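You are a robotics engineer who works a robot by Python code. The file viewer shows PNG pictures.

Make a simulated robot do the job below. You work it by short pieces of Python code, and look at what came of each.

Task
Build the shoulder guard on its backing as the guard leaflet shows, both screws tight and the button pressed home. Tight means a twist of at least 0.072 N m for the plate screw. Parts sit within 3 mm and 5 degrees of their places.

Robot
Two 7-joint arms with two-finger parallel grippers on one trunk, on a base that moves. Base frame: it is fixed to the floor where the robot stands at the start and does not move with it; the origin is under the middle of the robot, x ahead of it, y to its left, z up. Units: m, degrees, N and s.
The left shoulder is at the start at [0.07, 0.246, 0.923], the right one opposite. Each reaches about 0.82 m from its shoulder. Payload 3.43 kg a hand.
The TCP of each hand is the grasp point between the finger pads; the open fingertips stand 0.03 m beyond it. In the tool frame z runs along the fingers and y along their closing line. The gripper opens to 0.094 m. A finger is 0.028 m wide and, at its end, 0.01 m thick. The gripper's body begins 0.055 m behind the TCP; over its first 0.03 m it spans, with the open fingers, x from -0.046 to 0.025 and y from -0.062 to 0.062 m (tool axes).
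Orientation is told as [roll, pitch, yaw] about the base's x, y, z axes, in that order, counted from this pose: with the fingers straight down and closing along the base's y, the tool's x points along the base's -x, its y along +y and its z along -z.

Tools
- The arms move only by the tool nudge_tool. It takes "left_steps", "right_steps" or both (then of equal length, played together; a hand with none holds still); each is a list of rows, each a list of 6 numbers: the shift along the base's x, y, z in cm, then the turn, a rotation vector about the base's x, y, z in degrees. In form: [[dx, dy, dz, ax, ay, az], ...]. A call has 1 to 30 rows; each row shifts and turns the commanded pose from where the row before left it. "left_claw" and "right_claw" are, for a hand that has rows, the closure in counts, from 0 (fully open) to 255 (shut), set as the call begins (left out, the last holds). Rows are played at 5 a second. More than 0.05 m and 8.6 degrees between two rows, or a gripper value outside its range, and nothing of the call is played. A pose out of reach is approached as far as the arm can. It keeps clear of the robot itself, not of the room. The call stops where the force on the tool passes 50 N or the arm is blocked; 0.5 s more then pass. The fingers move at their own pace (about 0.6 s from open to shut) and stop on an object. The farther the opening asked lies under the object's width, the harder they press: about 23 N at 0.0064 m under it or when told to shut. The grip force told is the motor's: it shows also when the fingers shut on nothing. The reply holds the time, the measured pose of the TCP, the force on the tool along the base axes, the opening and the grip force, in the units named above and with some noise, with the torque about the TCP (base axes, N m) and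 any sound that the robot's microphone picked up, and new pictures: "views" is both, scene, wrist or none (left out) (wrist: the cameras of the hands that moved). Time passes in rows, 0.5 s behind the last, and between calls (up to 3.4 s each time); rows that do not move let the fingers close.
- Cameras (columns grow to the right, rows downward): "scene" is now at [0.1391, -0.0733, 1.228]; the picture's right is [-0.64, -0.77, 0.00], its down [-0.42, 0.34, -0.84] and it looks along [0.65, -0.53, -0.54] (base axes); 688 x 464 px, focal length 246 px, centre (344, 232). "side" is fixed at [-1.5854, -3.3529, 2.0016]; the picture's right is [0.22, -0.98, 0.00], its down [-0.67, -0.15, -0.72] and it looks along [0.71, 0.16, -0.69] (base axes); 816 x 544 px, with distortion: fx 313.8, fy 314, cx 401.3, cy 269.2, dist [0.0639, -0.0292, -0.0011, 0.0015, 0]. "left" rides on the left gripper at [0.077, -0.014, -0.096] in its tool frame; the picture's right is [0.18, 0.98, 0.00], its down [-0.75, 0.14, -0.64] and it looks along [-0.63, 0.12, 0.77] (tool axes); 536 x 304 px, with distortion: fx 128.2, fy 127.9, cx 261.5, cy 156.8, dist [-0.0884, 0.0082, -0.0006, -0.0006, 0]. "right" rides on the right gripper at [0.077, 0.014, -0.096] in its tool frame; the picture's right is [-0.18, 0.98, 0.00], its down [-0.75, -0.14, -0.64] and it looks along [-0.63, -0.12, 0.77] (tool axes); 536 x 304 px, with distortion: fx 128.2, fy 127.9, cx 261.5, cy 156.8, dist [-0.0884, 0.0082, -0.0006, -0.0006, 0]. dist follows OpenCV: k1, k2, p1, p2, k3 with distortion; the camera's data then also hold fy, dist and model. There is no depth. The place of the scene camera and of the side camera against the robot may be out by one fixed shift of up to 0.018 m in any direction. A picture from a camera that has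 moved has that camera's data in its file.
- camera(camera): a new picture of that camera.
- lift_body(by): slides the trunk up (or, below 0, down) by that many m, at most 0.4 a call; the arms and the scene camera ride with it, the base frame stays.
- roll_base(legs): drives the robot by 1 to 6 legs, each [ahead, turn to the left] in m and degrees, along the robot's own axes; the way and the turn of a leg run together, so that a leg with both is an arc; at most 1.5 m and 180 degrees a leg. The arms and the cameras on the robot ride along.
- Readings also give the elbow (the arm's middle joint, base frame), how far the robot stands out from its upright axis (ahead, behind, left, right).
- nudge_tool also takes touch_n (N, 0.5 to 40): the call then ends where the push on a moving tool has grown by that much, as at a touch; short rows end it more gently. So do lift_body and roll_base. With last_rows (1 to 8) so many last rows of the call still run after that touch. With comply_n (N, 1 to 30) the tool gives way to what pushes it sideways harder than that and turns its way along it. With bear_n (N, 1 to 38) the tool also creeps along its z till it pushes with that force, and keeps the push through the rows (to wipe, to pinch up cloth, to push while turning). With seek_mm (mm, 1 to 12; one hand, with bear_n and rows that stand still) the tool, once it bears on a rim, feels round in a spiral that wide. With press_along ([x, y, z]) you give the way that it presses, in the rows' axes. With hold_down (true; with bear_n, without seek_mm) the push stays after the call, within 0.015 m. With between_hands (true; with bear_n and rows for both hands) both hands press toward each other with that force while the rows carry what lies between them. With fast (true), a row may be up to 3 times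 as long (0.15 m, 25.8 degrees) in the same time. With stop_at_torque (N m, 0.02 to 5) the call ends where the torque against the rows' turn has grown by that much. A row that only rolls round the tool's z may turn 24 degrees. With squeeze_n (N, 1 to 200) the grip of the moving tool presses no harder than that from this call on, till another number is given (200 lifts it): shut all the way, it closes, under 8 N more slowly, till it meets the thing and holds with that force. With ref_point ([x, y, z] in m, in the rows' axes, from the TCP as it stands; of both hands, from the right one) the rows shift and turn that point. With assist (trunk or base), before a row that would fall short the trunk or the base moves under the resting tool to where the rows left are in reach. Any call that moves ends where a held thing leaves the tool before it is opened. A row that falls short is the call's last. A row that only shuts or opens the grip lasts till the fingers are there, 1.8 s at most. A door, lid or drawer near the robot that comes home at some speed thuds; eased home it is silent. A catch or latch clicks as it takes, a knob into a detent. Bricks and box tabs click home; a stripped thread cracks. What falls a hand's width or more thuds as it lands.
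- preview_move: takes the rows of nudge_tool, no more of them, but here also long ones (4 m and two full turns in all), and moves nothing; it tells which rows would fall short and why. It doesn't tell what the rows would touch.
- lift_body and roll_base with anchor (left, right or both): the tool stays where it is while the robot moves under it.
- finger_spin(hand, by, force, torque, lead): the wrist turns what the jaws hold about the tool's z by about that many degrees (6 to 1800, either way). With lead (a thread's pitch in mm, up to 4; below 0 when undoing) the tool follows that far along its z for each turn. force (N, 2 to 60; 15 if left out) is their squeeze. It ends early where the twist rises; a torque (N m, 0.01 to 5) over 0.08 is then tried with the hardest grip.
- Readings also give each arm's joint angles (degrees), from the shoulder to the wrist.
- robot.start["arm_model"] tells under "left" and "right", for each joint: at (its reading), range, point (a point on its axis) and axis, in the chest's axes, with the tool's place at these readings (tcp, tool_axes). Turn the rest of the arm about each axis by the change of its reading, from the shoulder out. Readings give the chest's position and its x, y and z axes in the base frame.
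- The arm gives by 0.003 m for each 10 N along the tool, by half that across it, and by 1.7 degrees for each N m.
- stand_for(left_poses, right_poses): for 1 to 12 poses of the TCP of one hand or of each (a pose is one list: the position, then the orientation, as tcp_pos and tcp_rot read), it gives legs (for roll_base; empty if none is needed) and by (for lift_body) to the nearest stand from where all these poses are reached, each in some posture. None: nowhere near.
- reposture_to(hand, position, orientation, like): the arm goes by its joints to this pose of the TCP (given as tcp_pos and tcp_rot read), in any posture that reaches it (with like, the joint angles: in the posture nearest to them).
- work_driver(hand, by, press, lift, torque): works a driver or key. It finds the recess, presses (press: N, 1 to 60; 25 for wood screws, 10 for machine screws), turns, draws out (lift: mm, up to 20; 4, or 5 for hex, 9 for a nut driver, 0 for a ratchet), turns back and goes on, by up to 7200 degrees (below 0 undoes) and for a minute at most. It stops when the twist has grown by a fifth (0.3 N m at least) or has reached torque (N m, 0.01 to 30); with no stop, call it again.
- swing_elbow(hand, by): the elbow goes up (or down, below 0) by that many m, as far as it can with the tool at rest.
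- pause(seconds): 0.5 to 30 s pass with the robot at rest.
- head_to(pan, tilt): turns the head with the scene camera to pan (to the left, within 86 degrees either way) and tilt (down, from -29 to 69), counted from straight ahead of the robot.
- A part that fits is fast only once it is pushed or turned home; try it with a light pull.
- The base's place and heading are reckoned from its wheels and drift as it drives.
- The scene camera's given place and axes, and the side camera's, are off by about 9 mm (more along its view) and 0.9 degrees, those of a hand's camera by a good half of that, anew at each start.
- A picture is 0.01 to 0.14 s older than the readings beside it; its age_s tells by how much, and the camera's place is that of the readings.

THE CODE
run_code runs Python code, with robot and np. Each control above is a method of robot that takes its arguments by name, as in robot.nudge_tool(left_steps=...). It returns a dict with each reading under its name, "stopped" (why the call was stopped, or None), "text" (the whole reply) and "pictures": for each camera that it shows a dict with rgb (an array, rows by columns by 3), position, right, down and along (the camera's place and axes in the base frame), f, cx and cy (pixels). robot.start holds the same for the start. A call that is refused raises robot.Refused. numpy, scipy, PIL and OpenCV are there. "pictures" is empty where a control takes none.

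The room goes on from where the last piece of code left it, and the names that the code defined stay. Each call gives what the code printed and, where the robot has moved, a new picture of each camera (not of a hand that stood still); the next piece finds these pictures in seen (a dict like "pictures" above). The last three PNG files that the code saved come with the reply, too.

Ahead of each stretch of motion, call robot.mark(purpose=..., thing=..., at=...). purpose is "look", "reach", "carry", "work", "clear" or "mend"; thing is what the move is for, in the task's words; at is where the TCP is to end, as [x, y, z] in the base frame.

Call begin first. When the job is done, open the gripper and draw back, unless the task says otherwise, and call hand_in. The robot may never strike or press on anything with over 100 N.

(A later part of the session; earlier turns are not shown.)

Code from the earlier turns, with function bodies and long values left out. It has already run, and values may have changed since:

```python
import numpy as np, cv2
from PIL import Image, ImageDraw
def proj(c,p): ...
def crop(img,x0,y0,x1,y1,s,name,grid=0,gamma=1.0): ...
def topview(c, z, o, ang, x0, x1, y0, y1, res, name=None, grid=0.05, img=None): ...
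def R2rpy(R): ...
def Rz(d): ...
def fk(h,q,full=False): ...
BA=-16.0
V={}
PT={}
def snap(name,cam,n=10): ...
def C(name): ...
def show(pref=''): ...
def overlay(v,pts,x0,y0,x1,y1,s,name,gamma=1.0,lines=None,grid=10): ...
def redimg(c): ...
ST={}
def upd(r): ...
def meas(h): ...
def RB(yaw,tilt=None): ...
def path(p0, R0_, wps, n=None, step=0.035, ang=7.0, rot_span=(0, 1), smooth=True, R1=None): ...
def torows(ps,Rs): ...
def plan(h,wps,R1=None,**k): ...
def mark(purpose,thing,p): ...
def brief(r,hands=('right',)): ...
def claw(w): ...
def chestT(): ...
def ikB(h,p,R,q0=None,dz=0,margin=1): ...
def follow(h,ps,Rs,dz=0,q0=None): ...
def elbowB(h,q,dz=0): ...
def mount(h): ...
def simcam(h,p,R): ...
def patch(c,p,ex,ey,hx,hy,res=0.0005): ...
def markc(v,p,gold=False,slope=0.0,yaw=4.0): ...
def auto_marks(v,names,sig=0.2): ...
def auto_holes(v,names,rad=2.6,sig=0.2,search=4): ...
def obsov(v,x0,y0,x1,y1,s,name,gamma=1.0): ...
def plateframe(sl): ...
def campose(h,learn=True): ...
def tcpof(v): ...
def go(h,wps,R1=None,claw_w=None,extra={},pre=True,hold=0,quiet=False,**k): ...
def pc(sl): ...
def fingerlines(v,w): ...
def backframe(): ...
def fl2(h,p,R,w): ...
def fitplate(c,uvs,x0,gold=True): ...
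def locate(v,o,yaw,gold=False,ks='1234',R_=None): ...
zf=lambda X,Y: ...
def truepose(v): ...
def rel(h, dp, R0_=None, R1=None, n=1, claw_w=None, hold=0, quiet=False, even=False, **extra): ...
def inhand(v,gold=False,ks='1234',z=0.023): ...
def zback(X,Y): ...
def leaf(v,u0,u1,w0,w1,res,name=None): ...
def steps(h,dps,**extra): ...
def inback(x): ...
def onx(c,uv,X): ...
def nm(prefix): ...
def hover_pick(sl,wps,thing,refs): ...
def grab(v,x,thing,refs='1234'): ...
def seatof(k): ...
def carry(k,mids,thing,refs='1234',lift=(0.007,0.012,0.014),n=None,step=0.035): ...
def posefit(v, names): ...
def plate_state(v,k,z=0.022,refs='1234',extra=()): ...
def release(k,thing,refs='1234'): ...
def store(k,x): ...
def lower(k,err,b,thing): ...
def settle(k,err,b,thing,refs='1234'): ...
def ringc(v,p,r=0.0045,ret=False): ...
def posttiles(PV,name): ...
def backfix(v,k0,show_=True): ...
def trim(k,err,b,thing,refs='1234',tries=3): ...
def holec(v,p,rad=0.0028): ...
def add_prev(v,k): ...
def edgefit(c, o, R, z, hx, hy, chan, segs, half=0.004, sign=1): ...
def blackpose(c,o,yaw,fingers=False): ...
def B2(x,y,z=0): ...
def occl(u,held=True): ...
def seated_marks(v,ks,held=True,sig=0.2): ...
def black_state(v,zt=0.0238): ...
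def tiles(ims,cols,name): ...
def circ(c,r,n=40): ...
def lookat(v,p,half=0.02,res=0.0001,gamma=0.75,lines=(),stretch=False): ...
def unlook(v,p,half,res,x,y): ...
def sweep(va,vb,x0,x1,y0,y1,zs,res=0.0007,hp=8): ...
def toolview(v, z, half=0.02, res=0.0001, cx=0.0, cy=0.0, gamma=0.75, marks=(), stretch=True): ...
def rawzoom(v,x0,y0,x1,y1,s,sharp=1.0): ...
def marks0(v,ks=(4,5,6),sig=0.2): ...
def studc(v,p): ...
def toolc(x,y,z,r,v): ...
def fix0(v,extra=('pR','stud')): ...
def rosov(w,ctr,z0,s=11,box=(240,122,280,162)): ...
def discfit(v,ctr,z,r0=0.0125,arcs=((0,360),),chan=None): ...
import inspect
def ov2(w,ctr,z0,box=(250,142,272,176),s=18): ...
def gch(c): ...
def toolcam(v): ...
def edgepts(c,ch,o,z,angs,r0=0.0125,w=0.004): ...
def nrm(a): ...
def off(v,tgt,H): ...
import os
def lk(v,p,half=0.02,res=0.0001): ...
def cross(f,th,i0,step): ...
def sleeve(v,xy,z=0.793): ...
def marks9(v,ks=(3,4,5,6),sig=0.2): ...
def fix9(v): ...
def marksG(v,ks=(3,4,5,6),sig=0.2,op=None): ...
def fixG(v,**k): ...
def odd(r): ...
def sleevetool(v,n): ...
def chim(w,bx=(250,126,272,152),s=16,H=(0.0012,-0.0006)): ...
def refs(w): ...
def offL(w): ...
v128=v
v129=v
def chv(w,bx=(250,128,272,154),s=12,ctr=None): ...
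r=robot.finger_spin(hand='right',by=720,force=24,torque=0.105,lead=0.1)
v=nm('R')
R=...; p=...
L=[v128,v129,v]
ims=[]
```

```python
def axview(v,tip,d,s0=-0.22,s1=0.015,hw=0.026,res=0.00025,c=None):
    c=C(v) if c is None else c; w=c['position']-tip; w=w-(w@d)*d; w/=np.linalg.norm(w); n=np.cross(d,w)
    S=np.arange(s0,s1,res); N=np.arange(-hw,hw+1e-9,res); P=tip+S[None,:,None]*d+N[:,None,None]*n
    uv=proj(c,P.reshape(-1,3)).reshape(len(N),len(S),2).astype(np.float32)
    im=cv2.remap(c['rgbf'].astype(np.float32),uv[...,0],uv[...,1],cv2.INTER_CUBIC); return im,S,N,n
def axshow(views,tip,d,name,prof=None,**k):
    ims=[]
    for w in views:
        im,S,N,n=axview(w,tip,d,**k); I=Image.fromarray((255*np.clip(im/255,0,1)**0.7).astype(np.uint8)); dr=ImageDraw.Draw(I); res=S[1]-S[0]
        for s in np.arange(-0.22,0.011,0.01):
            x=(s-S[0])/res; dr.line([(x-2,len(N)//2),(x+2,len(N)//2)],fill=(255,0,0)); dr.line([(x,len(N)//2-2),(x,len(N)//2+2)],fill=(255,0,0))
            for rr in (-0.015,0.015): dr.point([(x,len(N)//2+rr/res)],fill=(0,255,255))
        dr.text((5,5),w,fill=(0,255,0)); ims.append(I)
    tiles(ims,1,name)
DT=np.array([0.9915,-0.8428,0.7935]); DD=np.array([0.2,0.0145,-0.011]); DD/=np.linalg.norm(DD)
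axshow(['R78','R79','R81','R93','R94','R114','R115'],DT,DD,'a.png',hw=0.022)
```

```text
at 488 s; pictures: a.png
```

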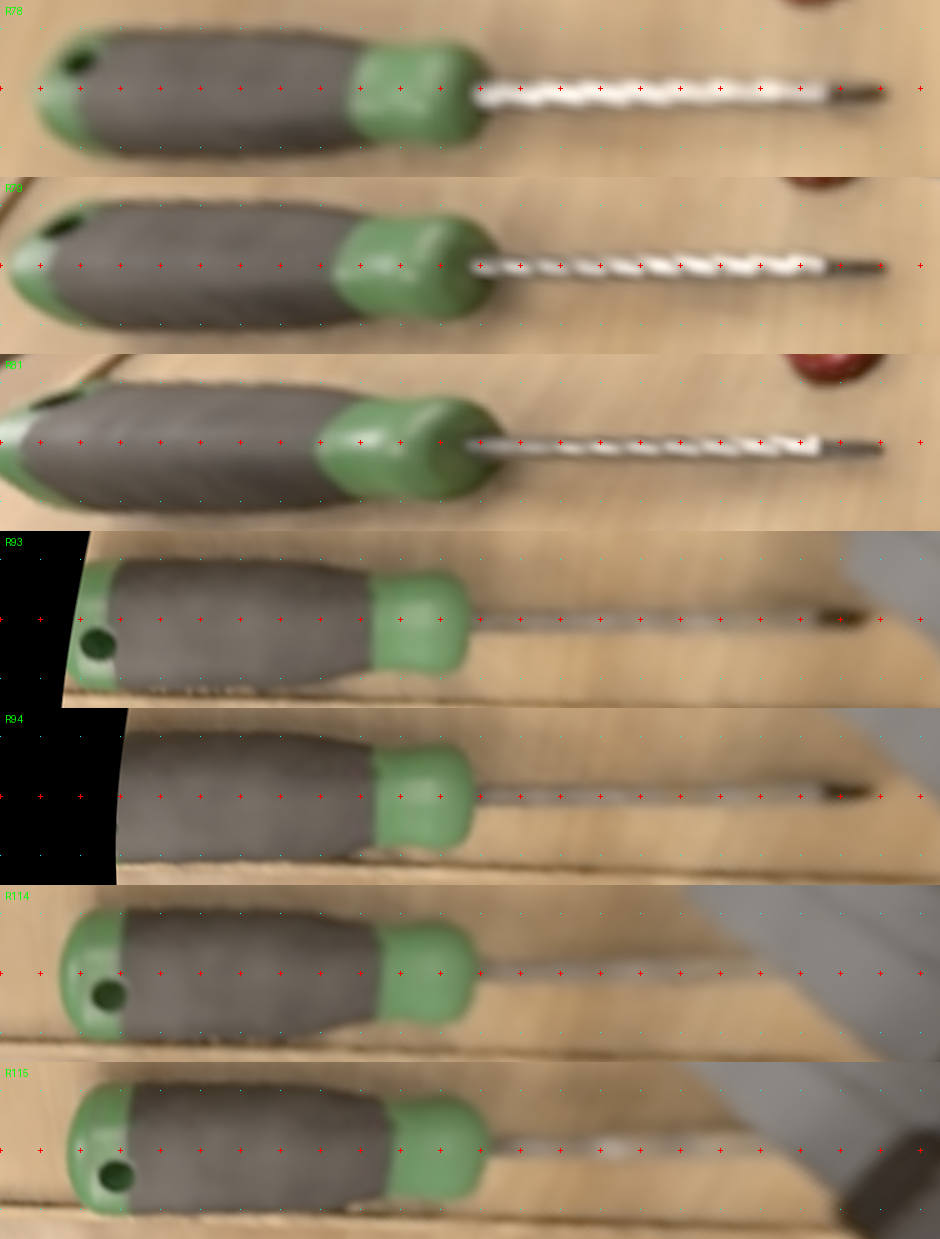

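```python
am=robot.start['arm_model']['right']
print(am.keys() if isinstance(am,dict) else type(am))
J=am['joints'] if isinstance(am,dict) and 'joints' in am else am
print(J)
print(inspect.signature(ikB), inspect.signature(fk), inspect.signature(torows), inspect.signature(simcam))
print(ST['right_joint angles'], ST['chest position'])
```

```text
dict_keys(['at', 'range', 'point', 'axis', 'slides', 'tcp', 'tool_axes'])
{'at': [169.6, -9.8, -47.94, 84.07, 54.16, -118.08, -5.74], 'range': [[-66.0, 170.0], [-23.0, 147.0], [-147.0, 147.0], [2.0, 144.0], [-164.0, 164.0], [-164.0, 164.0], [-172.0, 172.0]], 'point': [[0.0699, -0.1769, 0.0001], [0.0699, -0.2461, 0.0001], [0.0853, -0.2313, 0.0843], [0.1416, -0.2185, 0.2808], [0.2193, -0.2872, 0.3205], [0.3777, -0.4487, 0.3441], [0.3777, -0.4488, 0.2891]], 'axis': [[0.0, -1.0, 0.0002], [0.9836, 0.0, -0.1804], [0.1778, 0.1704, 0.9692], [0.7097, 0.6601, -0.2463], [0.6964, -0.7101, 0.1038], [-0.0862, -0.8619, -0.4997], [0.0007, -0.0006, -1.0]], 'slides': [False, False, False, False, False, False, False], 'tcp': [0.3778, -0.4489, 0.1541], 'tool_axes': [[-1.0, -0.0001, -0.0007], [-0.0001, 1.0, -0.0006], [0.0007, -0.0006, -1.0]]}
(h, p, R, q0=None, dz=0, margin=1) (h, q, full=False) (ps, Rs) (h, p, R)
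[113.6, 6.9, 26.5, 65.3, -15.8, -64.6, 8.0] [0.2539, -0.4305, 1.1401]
at 488 s; pictures: none, as the robot has not moved
```

```python
from scipy.spatial.transform import Rotation as Rot
DT=np.array([0.9915,-0.8432,0.7913]); DD=np.array([np.cos(np.radians(4.3))*np.cos(np.radians(3.6)),np.sin(np.radians(4.3))*np.cos(np.radians(3.6)),-np.sin(np.radians(3.6))])
def Rpick(phi,az=4.3):
    h=np.array([np.cos(np.radians(az)),np.sin(np.radians(az)),0]); Z=np.array([0,0,1.]); f=np.radians(phi)
    z=np.cos(f)*h-np.sin(f)*Z; x=np.sin(f)*h+np.cos(f)*Z; return np.c_[x,np.cross(z,x),z]
RP=Rpick(30); PP=DT-0.175*DD; PP[2]=0.8175; print(np.round(PP,4))
Ttool=RP.T@(DT-PP); Dtool=RP.T@DD; print(np.round(Ttool,4),np.round(Dtool,3))
def Ruse(az,Dt=None):
    # driver straight down; fingers lean toward azimuth az
    Dt=Dtool if Dt is None else Dt
    return RB(az)@Rot.align_vectors([[0,0,1.]],[Dt])[0].as_matrix()
print(np.round(Ruse(0)@Dtool,3),np.round(Ruse(0)[:,2],3))
rng=np.random.default_rng(0); rg=np.array(am['range'])
sol=[]
for i in range(60):
    q0=rng.uniform(rg[:,0],rg[:,1]); q,e=ikB('right',PP,RP,q0)
    if np.max(np.abs(e))<1e-3 if np.ndim(e) else e<1e-3: sol.append(q)
print(len(sol),e)
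for q in sorted(sol,key=lambda q:q[0])[::2]: print(np.round(q))
```

```text
[ 0.8173 -0.8563  0.8175]
[ 0.0646 -0.      0.1644] [ 0.445 -0.     0.896]
[ 0.  0. -1.] [ 0.445  0.    -0.896]
38 0.05270817734085612
[-65. 113. 116. 103. -91. 113. 169.]
[-65. 113. 116. 103. -91. 113. 169.]
[ -54.    2. -109.  103.  -65.  -50.  130.]
[-25. 110.  88. 103. 144. -97.  49.]
[-19.  -2. -84. 103.  47.  88. -90.]
[   4.    4.  -68.  103.   17.  113. -111.]
[  5. 113.  67. 103. -99.  85. 171.]
[ 41. 123.  48. 103. 108. -64.  31.]
[ 55. 131.  45. 103.  94. -52.  28.]
[ 63. 137.  45. 103.  84. -44.  28.]
[ 69. 141.  45. 103.  74. -38.  30.]
[ 71.  49. -45. 103. -81. 139. 171.]
[ 72. 144.  46. 103.  68. -35.  32.]
[  74.  146.   46.  103. -135.   33. -162.]
[  77.   53.  -47.  103. -163. -135.   90.]
[ 83.  56. -48. 103. -85. 131. 169.]
[ 117.   67.  -66.  103.  161. -112.   62.]
[ 169.   69. -102.  103.  -97.   92.  170.]
[ 169.   69. -102.  103.  138.  -92.   45.]
at 488 s; pictures: none, as the robot has not moved
```

```python
def RL(yaw,lam):
    return RB(yaw)@Rot.from_rotvec([0,np.radians(lam),0]).as_matrix()
print(np.round(RL(-175.7,60)-RP,3).max(), np.round(RL(0,-26.4)-Ruse(0),3).max())
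from scipy.interpolate import PchipInterpolator as PC
def keypath(keys,ang=7.5,step=0.04,ease=True):
    # keys: rows of x,y,z,yaw,lean ; returns poses at even effort
    K=np.array(keys,float); L=[0]
    for a,b in zip(K[:-1],K[1:]):
        L.append(L[-1]+max(np.linalg.norm(b[:3]-a[:3])/step,np.hypot(b[3]-a[3],b[4]-a[4])/ang,0.3))
    f=PC(L,K); t=np.linspace(0,L[-1],600); Q=f(t); dQ=np.diff(Q,axis=0)
    w=np.maximum(np.linalg.norm(dQ[:,:3],axis=1)/step,np.hypot(dQ[:,3],dQ[:,4])/ang); s=np.r_[0,np.cumsum(w)]
    n=int(np.ceil(s[-1]))+(2 if ease else 0); inc=np.ones(n)
    if ease and n>=5: inc[0]=inc[-1]=0.3; inc[1]=inc[-2]=0.7
    u=np.r_[0,np.cumsum(inc)]/inc.sum()*s[-1]; Q=f(np.interp(u,s,t))
    return [q[:3] for q in Q],[RL(q[3],q[4]) for q in Q],Q
def rowsfrom(ps,Rs):
    return [[float(x) for x in np.r_[100*Rz(BA)@(b-a),Rz(BA)@Rot.from_matrix(S@R_.T).as_rotvec(degrees=True)]] for a,b,R_,S in zip(ps[:-1],ps[1:],Rs[:-1],Rs[1:])]
p0=np.array([0.9643,-0.1325,0.8738])
keys=[[*p0,68.6,0],[0.964,-0.134,0.890,66,0],[0.93,-0.25,0.95,5,0],[0.87,-0.50,0.97,-85,8],[0.82,-0.74,0.94,-150,35],[0.800,-0.8575,0.875,-175.7,60]]
ps,Rs,Q=keypath(keys,ang=8.2,step=0.045); rows=rowsfrom(ps,Rs); print(len(rows),np.abs(np.array(rows)).max(0))
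F=follow('right',ps,Rs)
for (q,e),k in list(zip(F,Q))[::2]+[(F[-1],Q[-1])]: print(np.round(k,3),np.round(q),round(float(np.max(e)),3))
```

```text
-0.0 0.0
34 [1.3294 2.607  1.7242 2.32   6.0328 8.1707]
[ 0.964 -0.132  0.874 68.6    0.   ] [113.   7.  27.  64. -15. -66.   8.] 0.0
[ 0.963 -0.139  0.901 60.978  0.   ] [118.   7.  25.  68. -13. -67.  15.] 0.0
[ 0.956 -0.163  0.925 44.637  0.   ] [125.   8.  21.  76.  -9. -65.  29.] 0.0
[ 0.945 -0.197  0.939 28.296  0.   ] [133.   9.  16.  86.  -7. -60.  41.] 0.0
[ 0.934 -0.234  0.947 11.954  0.   ] [140.   9.  11.  95.  -4. -56.  52.] 0.0
[ 0.924 -0.272  0.953 -4.386  0.112] [146.   9.   5. 103.  -1. -52.  62.] 0.0
[  0.914  -0.312   0.959 -20.712   0.794] [152.   9.  -1. 110.   3. -49.  70.] 0.0
[  0.903  -0.356   0.963 -37.008   2.012] [157.   9.  -7. 116.   6. -47.  77.] 0.0
[  0.892  -0.402   0.967 -53.263   3.683] [162.  10. -15. 122.  10. -46.  83.] 0.0
[  0.881  -0.451   0.969 -69.475   5.734] [167.  11. -24. 127.  13. -44.  87.] 0.0
[  0.87   -0.502   0.97  -85.643   8.101] [169.   8. -36. 131.  25. -43.  82.] 0.0
[   0.858   -0.555    0.968 -101.536   11.852] [169.   8. -49. 133.  37. -44.  76.] 0.0
[   0.846   -0.61     0.962 -116.885   17.438] [169.  11. -63. 134.  49. -45.  68.] 0.0
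[   0.834   -0.666    0.954 -131.672   24.384] [169.  17. -77. 132.  63. -49.  59.] 0.0
[   0.823   -0.723    0.944 -145.894   32.425] [169.  25. -89. 128.  80. -57.  52.] 0.0
[   0.813   -0.779    0.925 -159.103   41.999] [169.  36. -98. 123. 100. -69.  47.] 0.0
[   0.804   -0.832    0.893 -170.472   53.721] [ 169.   51. -104.  116.  123.  -86.   47.] 0.0
[   0.8     -0.858    0.875 -175.7     60.   ] [ 169.   60. -106.  111.  135.  -96.   50.] 0.0
[   0.8     -0.858    0.875 -175.7     60.   ] [ 169.   60. -106.  111.  135.  -96.   50.] 0.0
at 488 s; pictures: none, as the robot has not moved
```

```python
idx=list(range(0,len(ps),2)); 
if idx[-1]!=len(ps)-1: idx.append(len(ps)-1)
ps2=[ps[i] for i in idx]+[PP]; Rs2=[Rs[i] for i in idx]+[RP]
pv=robot.preview_move(right_steps=rowsfrom(ps2,Rs2)); print(pv['text'][:800])
qp=follow('right',ps2,Rs2)[-1][0]; print('pick',np.round(qp))
HZ=0.8445
def usepose(post,az,dz=0.0,T=None,lam=-26.4):
    T=Ttool if T is None else T; R=RL(az,lam); return np.r_[post[:2],HZ+dz]-R@T,R
pU,RU=usepose(PT['pR'],90,0.02); print(np.round(pU,3))
keys2=[[*PP,-175.7,60],[0.812,-0.855,0.87,-175.7,60],[0.83,-0.72,0.98,-130,38],[0.87,-0.50,1.04,-50,0],[*pU,90,-26.4]]
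ps3,Rs3,Q3=keypath(keys2,ang=8.2,step=0.045); F=follow('right',ps3,Rs3,q0=qp)
for (q,e),k,p_,R_ in list(zip(F,Q3,ps3,Rs3))[::3]: print(np.round(k,3),np.round(q),round(float(np.max(e)),3),'tip',np.round(p_+R_@Ttool,3))
q=F[-1][0]
for post in ('pR','pL'):
    for az in range(150,-151,-30):
        p_,R_=usepose(PT[post],az); q,e=ikB('right',p_,R_,q); print(post,az,np.round(p_,3),'wrist',np.round(p_-0.19*R_[:,2],3),np.round(q),round(float(np.max(e)),2))
    q=F[-1][0]
```

```text
every row is in reach
pick [ 169.   69. -102.  103.  138.  -92.   45.]
[ 0.963 -0.235  1.04 ]
[   0.817   -0.856    0.818 -175.7     60.   ] [ 169.   69. -102.  103.  138.  -92.   45.] 0.0 tip [ 0.992 -0.843  0.791]
[   0.813   -0.842    0.904 -172.002   58.215] [ 165.   53. -103.  114.  130.  -94.   51.] 0.0 tip [ 0.985 -0.818  0.872]
[   0.822   -0.777    0.954 -149.892   47.556] [154.  38. -96. 119. 112. -95.  55.] 0.0 tip [ 0.965 -0.695  0.891]
[   0.831   -0.714    0.983 -127.771   36.922] [144.  23. -89. 122. 100. -97.  53.] 0.0 tip [ 0.923 -0.595  0.89 ]
[   0.841   -0.65     1.007 -106.017   25.558] [137.   5. -82. 125.  93. -97.  50.] 0.0 tip [ 0.877 -0.526  0.887]
[  0.852  -0.588   1.027 -84.335  14.055] [132. -14. -77. 128.  89. -96.  45.] 0.0 tip [ 0.841 -0.486  0.883]
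[  0.863  -0.529   1.038 -61.958   3.996] [152. -22. -56. 129.  64. -74.  41.] 0.0 tip [ 0.828 -0.462  0.879]
[  0.877  -0.474   1.04  -38.515  -3.237] [163. -22. -38. 129.  49. -62.  35.] 0.0 tip [ 0.833 -0.44   0.872]
[  0.891  -0.422   1.04  -14.81   -9.604] [168. -22. -26. 128.  44. -52.  20.] 0.0 tip [ 0.856 -0.413  0.867]
[  0.906  -0.373   1.04    9.053 -15.342] [169. -20. -19. 127.  44. -44.  -2.] 0.0 tip [ 0.887 -0.376  0.865]
[  0.922  -0.328   1.04   33.116 -20.172] [168. -12. -14. 123.  43. -37. -25.] 0.0 tip [ 0.919 -0.33   0.864]
[  0.939  -0.285   1.04   57.386 -23.82 ] [165.   1.  -9. 116.  37. -36. -45.] 0.0 tip [ 0.943 -0.279  0.864]
[  0.957  -0.247   1.04   81.827 -26.027] [157.  11.  -3. 104.  32. -46. -59.] 0.0 tip [ 0.959 -0.233  0.864]
pR 150 [ 0.976 -0.227  1.02 ] wrist [ 1.049 -0.269  1.191] [131.  21.  16.  69.  25. -93. -90.] 0.0
pR 120 [ 0.97  -0.233  1.02 ] wrist [ 1.013 -0.306  1.191] [142.  22.   8.  85.  24. -69. -77.] 0.0
pR 90 [ 0.963 -0.235  1.02 ] wrist [ 0.963 -0.319  1.191] [151.  16.   1.  99.  27. -47. -63.] 0.0
pR 60 [ 0.955 -0.233  1.02 ] wrist [ 0.913 -0.306  1.191] [157.   3.  -3. 109.  34. -31. -43.] 0.0
pR 30 [ 0.95  -0.227  1.02 ] wrist [ 0.876 -0.269  1.191] [158. -18.  -6. 111.  45. -28. -15.] 0.0
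pR 0 [ 0.947 -0.219  1.02 ] wrist [ 0.863 -0.219  1.191] [156. -22.  -2. 106.  14. -34.  49.] 0.0
pR -30 [ 0.95  -0.212  1.02 ] wrist [ 0.876 -0.17   1.191] [149. -22.  -1.  94.   6. -55.  96.] 0.0
pR -60 [ 0.955 -0.206  1.02 ] wrist [ 0.913 -0.133  1.191] [140. -21.  -4.  79.  15. -78. 129.] 0.0
pR -90 [ 0.963 -0.204  1.02 ] wrist [ 0.963 -0.12   1.191] [ 129.  -19.  -11.   62.   31. -101.  160.] 0.0
pR -120 [ 0.97  -0.206  1.02 ] wrist [ 1.013 -0.133  1.191] [ 125.  -22.  -28.   62.   58. -106.  171.] 0.03
pR -150 [ 0.976 -0.212  1.02 ] wrist [ 1.049 -0.17   1.191] [129. -22. -33.  77.  71. -95. 171.] 0.09
pL 150 [ 0.978 -0.142  1.02 ] wrist [ 1.051 -0.184  1.191] [ 119.   11.   22.   48.   31. -101.  -81.] 0.0
pL 120 [ 0.973 -0.147  1.02 ] wrist [ 1.015 -0.22   1.191] [132.  13.  15.  71.  28. -72. -70.] 0.0
pL 90 [ 0.965 -0.149  1.02 ] wrist [ 0.965 -0.234  1.191] [142.   8.   8.  87.  29. -49. -54.] 0.0
pL 60 [ 0.957 -0.147  1.02 ] wrist [ 0.915 -0.22   1.191] [149.  -6.   2.  96.  35. -35. -32.] 0.0
pL 30 [ 0.952 -0.142  1.02 ] wrist [ 0.879 -0.184  1.191] [150. -22.  -2.  97.  35. -33.   6.] 0.0
pL 0 [ 0.95  -0.134  1.02 ] wrist [ 0.865 -0.134  1.191] [147. -22.   3.  89.   5. -45.  67.] 0.0
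pL -30 [ 0.952 -0.126  1.02 ] wrist [ 0.879 -0.084  1.191] [138. -22.   4.  74.   4. -69. 109.] 0.0
pL -60 [ 0.957 -0.121  1.02 ] wrist [ 0.915 -0.048  1.191] [125. -22.  -1.  52.  17. -96. 142.] 0.0
pL -90 [ 0.965 -0.119  1.02 ] wrist [ 0.965 -0.034  1.191] [ 112.  -22.  -19.   33.   48. -119.  171.] 0.01
pL -120 [ 0.973 -0.121  1.02 ] wrist [ 1.015 -0.048  1.191] [ 121.  -22.  -24.   52.   58. -103.  171.] 0.07
pL -150 [ 0.978 -0.126  1.02 ] wrist [ 1.051 -0.084  1.191] [125. -22. -31.  67.  78. -95. 171.] 0.12
at 488 s; pictures: scene, side
```

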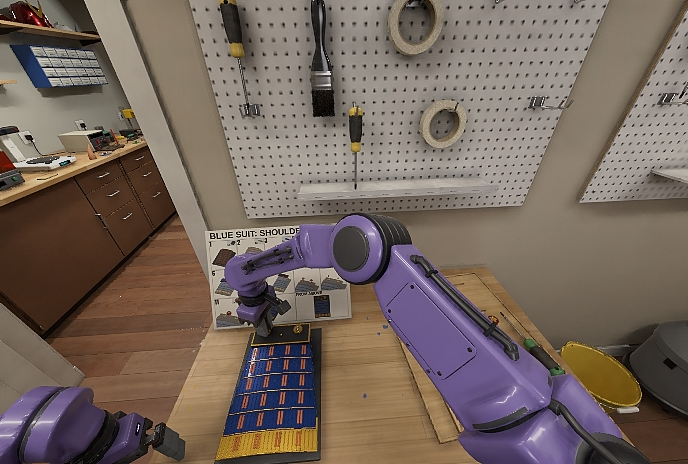

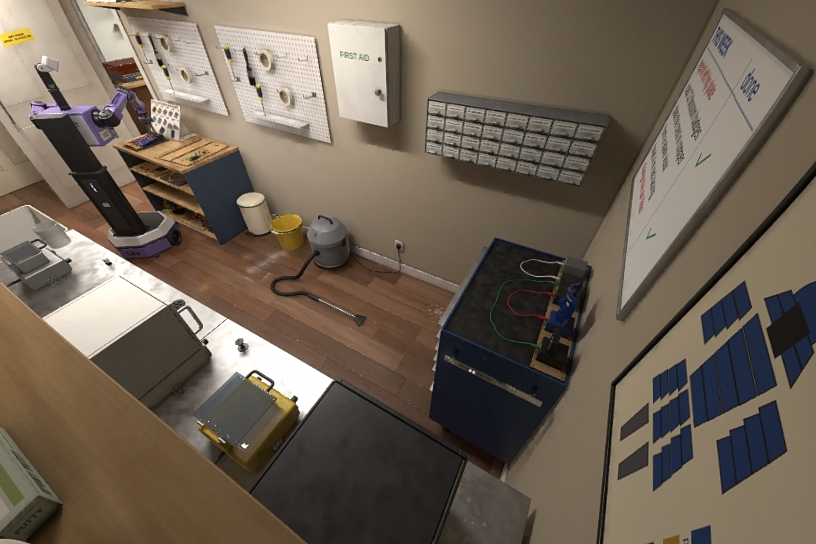

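```python
mark('reach','screwdriver',PP)
keysA=[[*p0,68.6,0],[0.964,-0.134,0.890,65,0],[0.93,-0.25,0.95,5,0],[0.87,-0.50,0.97,-85,8],[0.823,-0.723,0.944,-146,32]]
ps,Rs,Q=keypath(keysA,ang=8.2,step=0.045); rows=rowsfrom(ps,Rs); print(len(rows),np.linalg.norm(np.array(rows)[:,3:],axis=1).max())
r=robot.nudge_tool(right_steps=rows,right_claw=claw(0.042)); brief(r,('right',))
v=nm('R'); snap(v,'right',10); p,R=tcpof(v); print(v,np.round(p,4), np.round(Rot.from_matrix(R@Rs[-1].T).as_rotvec(degrees=True),2)); v135=v
if not r['stopped']:
    keysB=[[0.823,-0.723,0.944,-146,32],[0.808,-0.815,0.905,-167,50],[0.806,-0.8570,0.856,-175.7,60]]
    ps,Rs,Q=keypath(keysB,ang=7.5,step=0.04); rows=rowsfrom(ps,Rs)
    pv=robot.preview_move(right_steps=rows); print(pv['text'][:300])
```

```text
29 8.14499150739404
right p [ 0.8228 -0.7223  0.9436] rpy [  -0.4   31.3 -146.3] F [ 0.3 -0.2  0.1] T [-0.    0.01 -0.01] open 0.0419 grip 0.1 q [159.9, 23.9, -87.2, 128.2, 87.8, -64.2, 52.7]
t 494.6 chest [0.254, -0.4307, 1.1397] stopped: None
right joints allow a turn about the tool's z of: [120.0, -220.0]
R135 [ 0.824  -0.7247  0.9432] [-0.1   0.75 -0.1 ]
every row is in reach
at 495 s; pictures: scene, right, side
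```

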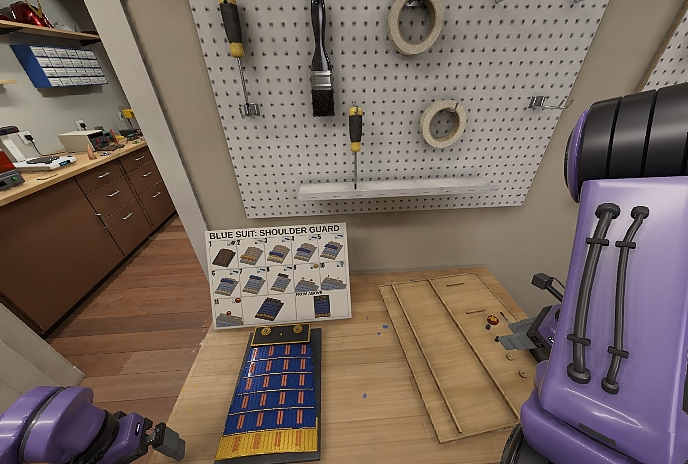

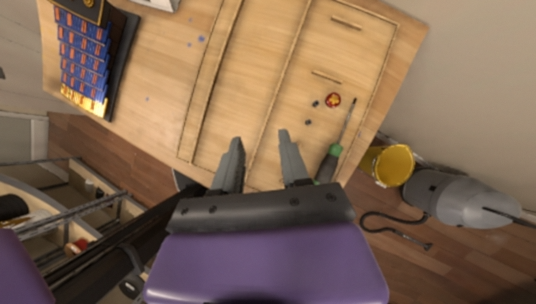

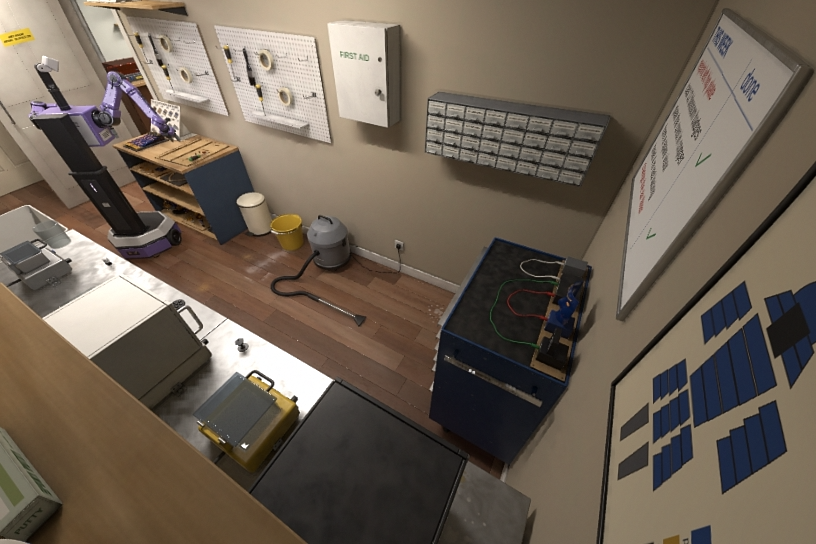

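```python
r=robot.nudge_tool(right_steps=rows+[[0,0,0,0,0,0]]); brief(r,('right',))
v=nm('R'); snap(v,'right',14); p,R=tcpof(v); print(v,np.round(p,4), np.round(Rot.from_matrix(R@RP.T).as_rotvec(degrees=True),2)); v136=v
axshow([v135,v],DT,DD,'a.png',hw=0.04)
crop(V[v],180,30,340,200,5,'b.png')
```

```text
right p [ 0.8055 -0.8571  0.8562] rpy [  -0.4   59.3 -175.7] F [ 0.3  0.5 -0.2] T [-0.01 -0.01  0.01] open 0.0419 grip 0.1 q [156.1, 63.2, -96.8, 108.6, 141.9, -100.2, 52.7]
t 496.6 chest [0.2543, -0.4311, 1.1385] stopped: None
right joints allow a turn about the tool's z of: [120.0, -240.0]
R136 [ 0.806  -0.8577  0.8555] [0.14 0.75 0.29]
at 497 s; pictures: scene, right, side, a.png, b.png
```

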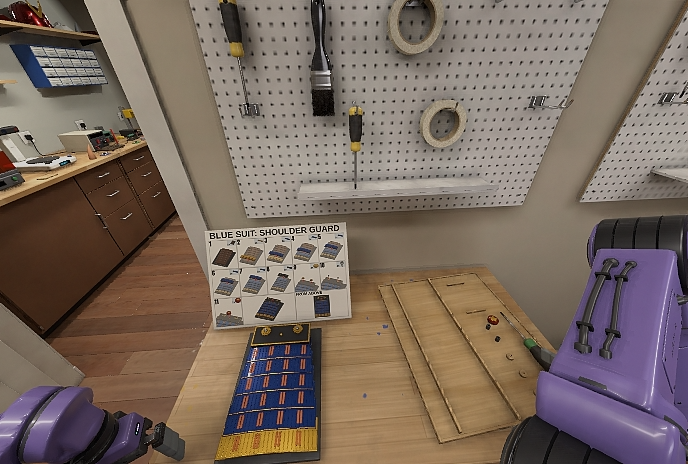

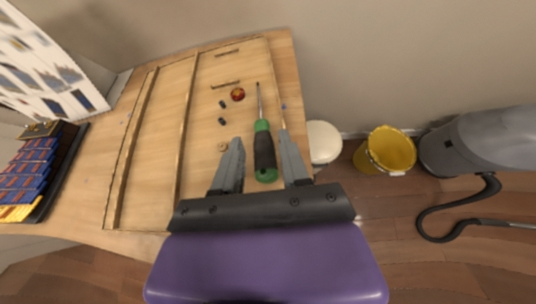

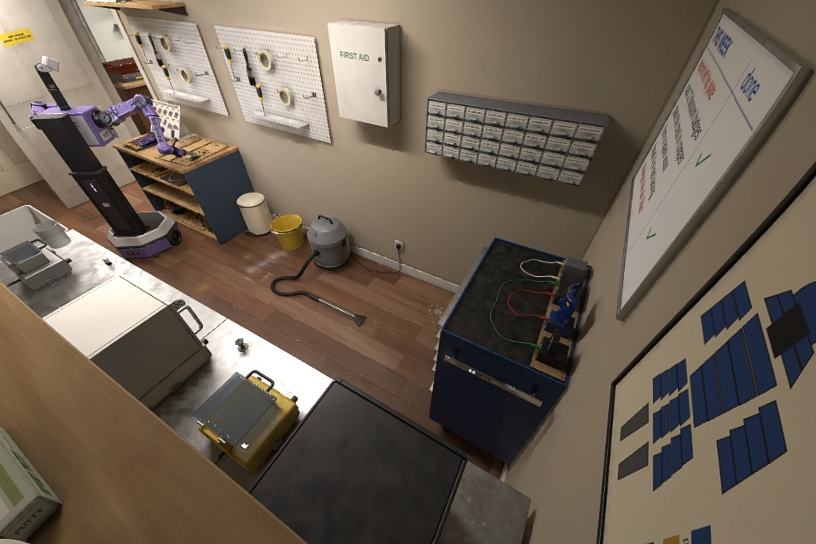

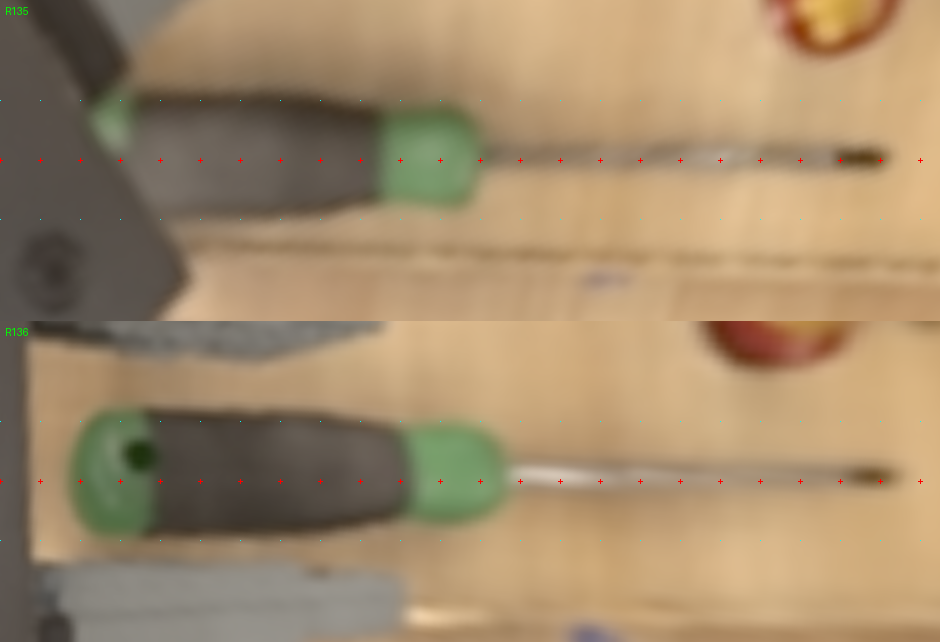

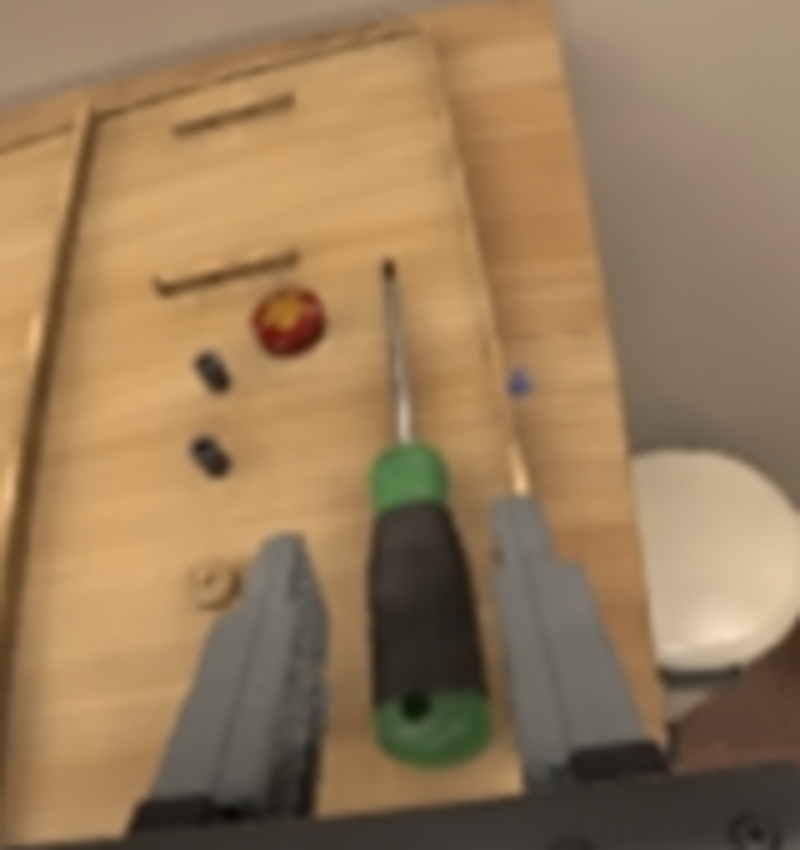

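```python
D=np.array([0.8173,-0.8545,0.8185])-p; print(D)
d=[[D[0]*0.45,D[1]*0.7,D[2]*0.15,0,-0.25,-0.25],[D[0]*0.35,D[1]*0.3,D[2]*0.25,0,-0.25,-0.25],[D[0]*0.2,0,D[2]*0.25],[0,0,D[2]*0.2],[0,0,D[2]*0.1],[0,0,D[2]*0.05]]
r=steps('right',d,touch_n=3)
v=nm('R'); snap(v,'right',16); p,R=tcpof(v); print(v,np.round(p,4), np.round(Rot.from_matrix(R@RP.T).as_rotvec(degrees=True),2)); v137=v
axshow([v],DT,DD,'a.png',hw=0.04)
crop(V[v],180,30,340,200,5,'b.png')
```

```text
[ 0.0113  0.0032 -0.037 ]
right p [ 0.8187 -0.8546  0.8197] rpy [  -0.2   59.9 -176.3] F [0.8 1.3 0.7] T [-0.05  0.04  0.  ] open 0.0419 grip 0.0 q [153.6, 68.8, -90.8, 104.4, 144.0, -97.4, 49.2]
t 498.8 chest [0.2541, -0.4312, 1.1384] stopped: None
right joints allow a turn about the tool's z of: [120.0, -230.0]
  cam-tcp [ 0.8177 -0.8549  0.8185] [  -0.37   59.89 -176.35]
R137 [ 0.8177 -0.8549  0.8185] [ 0.18  0.12 -0.33]
at 499 s; pictures: scene, right, side, a.png, b.png
```

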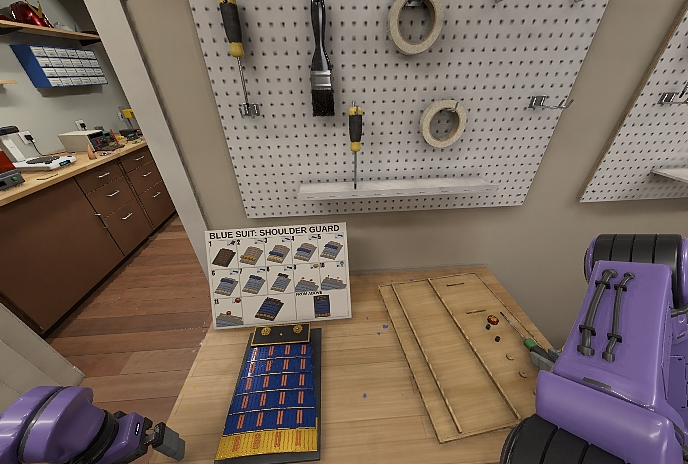

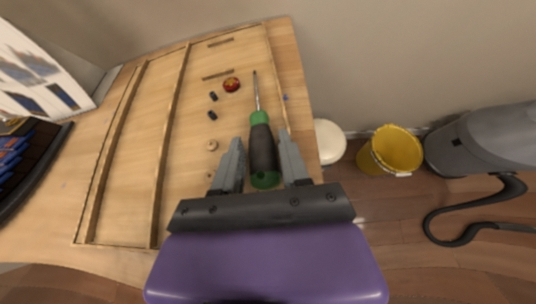

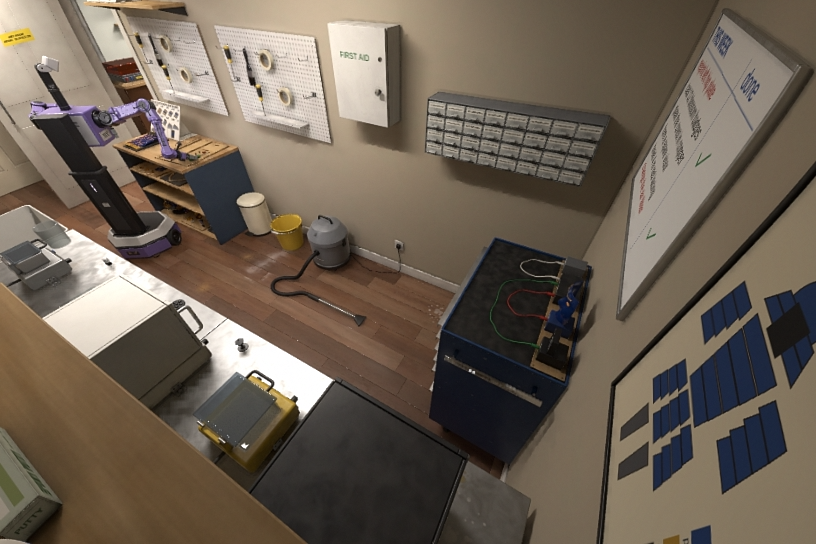

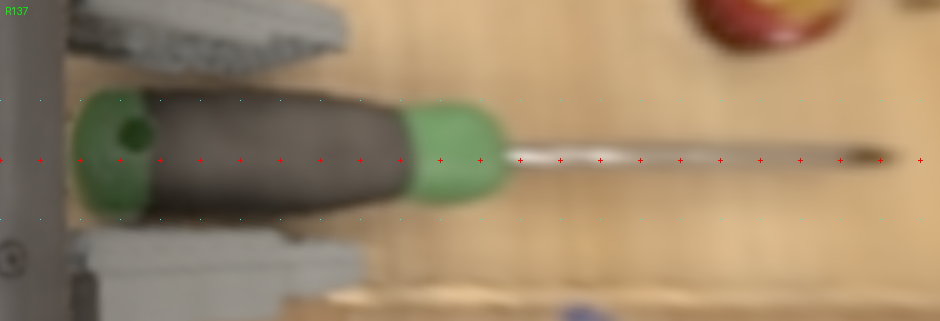

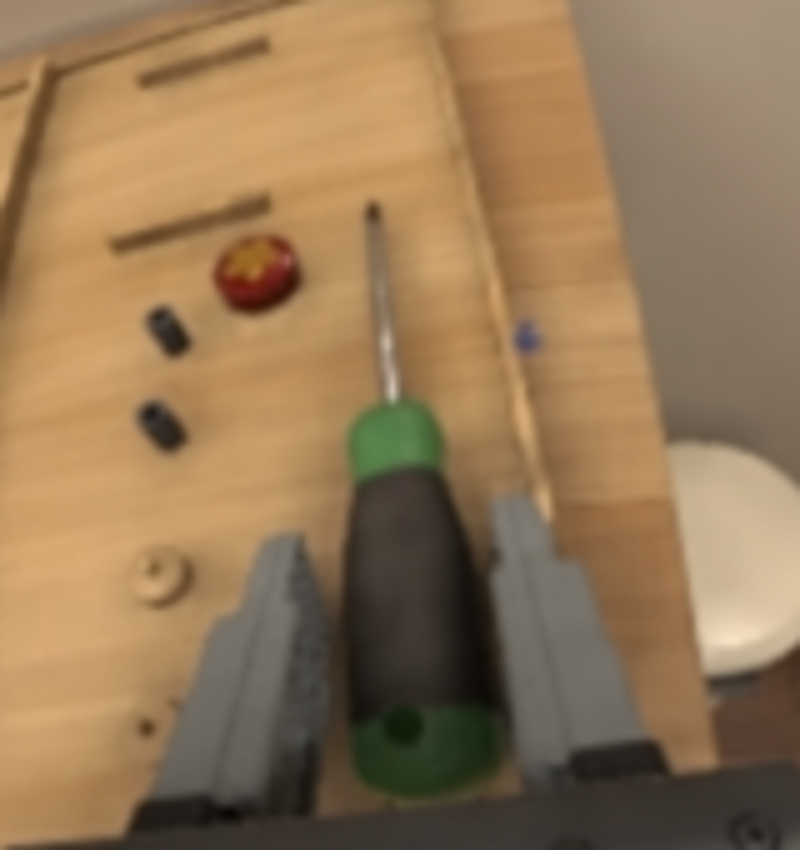

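```python
r=steps('right',[[0,0,-0.0012],[0,0,-0.001],[0,0,-0.0008]],touch_n=2)
v=nm('R'); snap(v,'right',14); v138=v
r=steps('right',[[0,0,0]],claw_w=0,squeeze_n=200)
v=nm('R'); snap(v,'right',16); p,R=tcpof(v); print(v,np.round(p,4), np.round(Rot.from_matrix(R@RP.T).as_rotvec(degrees=True),2)); v139=v
axshow([v138,v],DT,DD,'a.png',hw=0.03)
```

```text
right p [ 0.8172 -0.854   0.8165] rpy [  -0.3   59.8 -176.3] F [-0.5  0.5  0.1] T [-0.01 -0.    0.01] open 0.0419 grip 0.0 q [153.7, 69.3, -90.7, 104.0, 144.0, -97.3, 48.9]
t 499.8 chest [0.2542, -0.4311, 1.1384] stopped: None
right joints allow a turn about the tool's z of: [120.0, -230.0]
  cam-tcp [ 0.8174 -0.8553  0.8157] [  -0.27   59.72 -176.19]
right p [ 0.8172 -0.854   0.8164] rpy [  -0.3   59.8 -176.3] F [-0.3  0.5  0.4] T [ 0.01  0.02 -0.01] open 0.0361 grip 22.6 q [153.6, 69.3, -90.7, 104.0, 144.0, -97.2, 48.9]
t 500.4 chest [0.2541, -0.431, 1.1384] stopped: None
right joints allow a turn about the tool's z of: [120.0, -230.0]
  cam-tcp [ 0.8174 -0.8553  0.8157] [  -0.25   59.69 -176.19]
R139 [ 0.8174 -0.8553  0.8157] [ 0.1   0.32 -0.28]
at 500 s; pictures: scene, right, side, a.png
```

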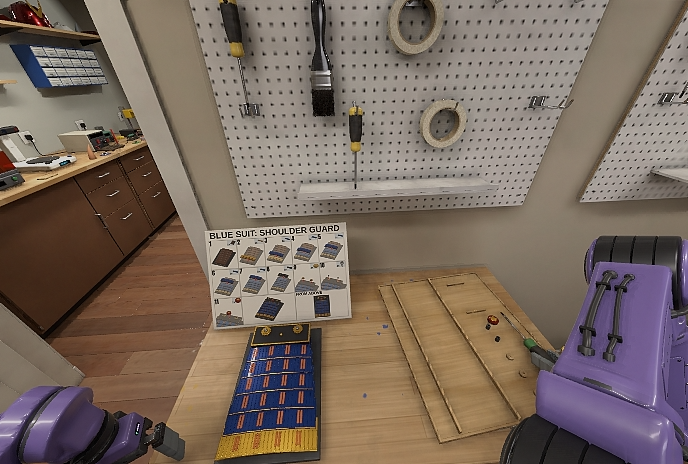

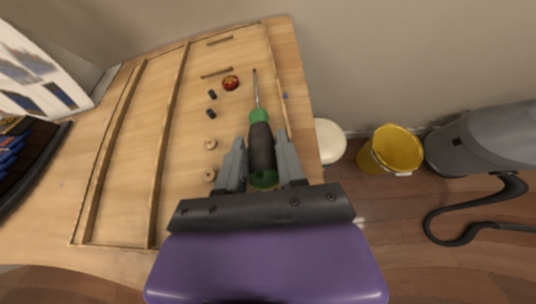

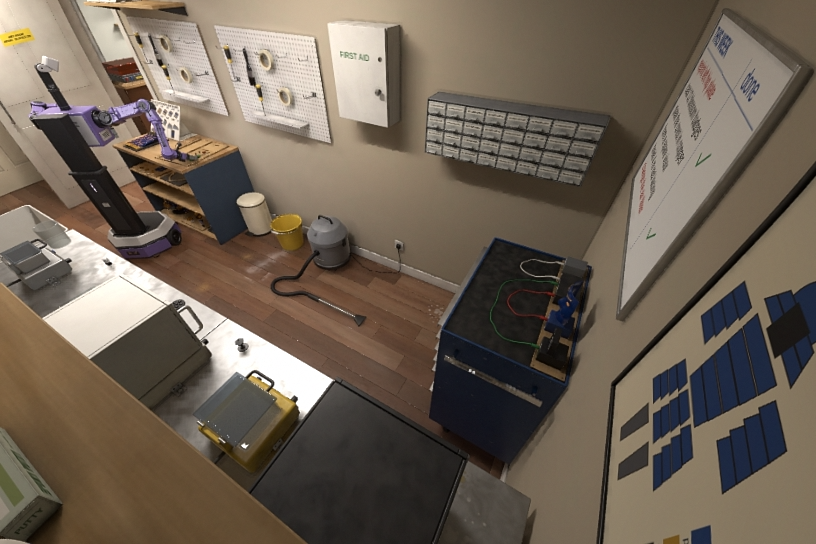

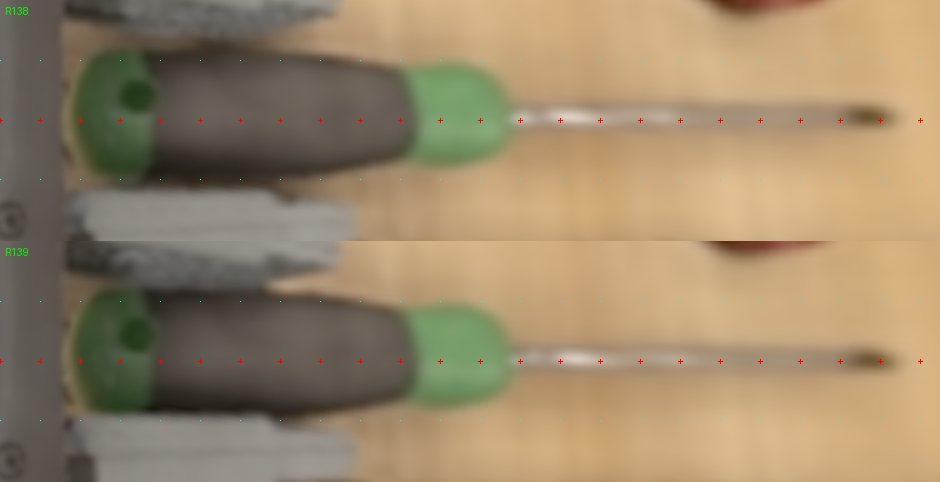

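```python
PICK=dict(p=p.copy(),R=R.copy(),read=np.array(ST['right_tcp_pos']),rot=np.array(ST['right_tcp_rot']))
mark('carry','screwdriver, to the first screw',usepose(PT['pR'],120,0.015)[0])
r=steps('right',[[0,0,0.002],[0,0,0.005],[-0.001,0,0.012],[-0.001,0,0.012]])
v=nm('R'); snap(v,'right',16); v140=v
def toolax(w,T,Dt,**k): return axview(w,T,Dt,c=toolcam(w),**k)
p,R=tcpof(v139); T0=R.T@(DT+np.array([0.001,0.0003,0])-p); D0=R.T@DD; print(np.round(T0,4),np.round(D0,4))
def axshow2(views,T,Dt,name,**k):
    ims=[]
    for w in views:
        im,S,N,n=toolax(w,T,Dt,**k); I=Image.fromarray((255*np.clip(im/255,0,1)**0.7).astype(np.uint8)); dr=ImageDraw.Draw(I); res=S[1]-S[0]
        for s in np.arange(-0.22,0.011,0.01):
            x=(s-S[0])/res; dr.line([(x-2,len(N)//2),(x+2,len(N)//2)],fill=(255,0,0)); dr.line([(x,len(N)//2-2),(x,len(N)//2+2)],fill=(255,0,0))
        dr.text((5,5),w,fill=(0,255,0)); ims.append(I)
    tiles(ims,1,name)
axshow2([v139,v],T0,D0,'a.png',hw=0.025)
```

```text
right p [ 0.8165 -0.8554  0.8484] rpy [  -0.3   59.7 -176.3] F [ 0.7  0.1 -0.7] T [ 0.01  0.08 -0.01] open 0.0361 grip 22.6 q [153.8, 64.1, -93.3, 107.9, 143.6, -99.2, 51.8]
t 501.7 chest [0.2542, -0.4309, 1.1384] stopped: None
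right joints allow a turn about the tool's z of: [120.0, -240.0]
  cam-tcp [ 0.8155 -0.855   0.8461] [  -0.19   59.76 -176.2 ]
[ 0.0675 -0.      0.1638] [ 0.4495 -0.0047  0.8933]
at 502 s; pictures: scene, right, side, a.png
```

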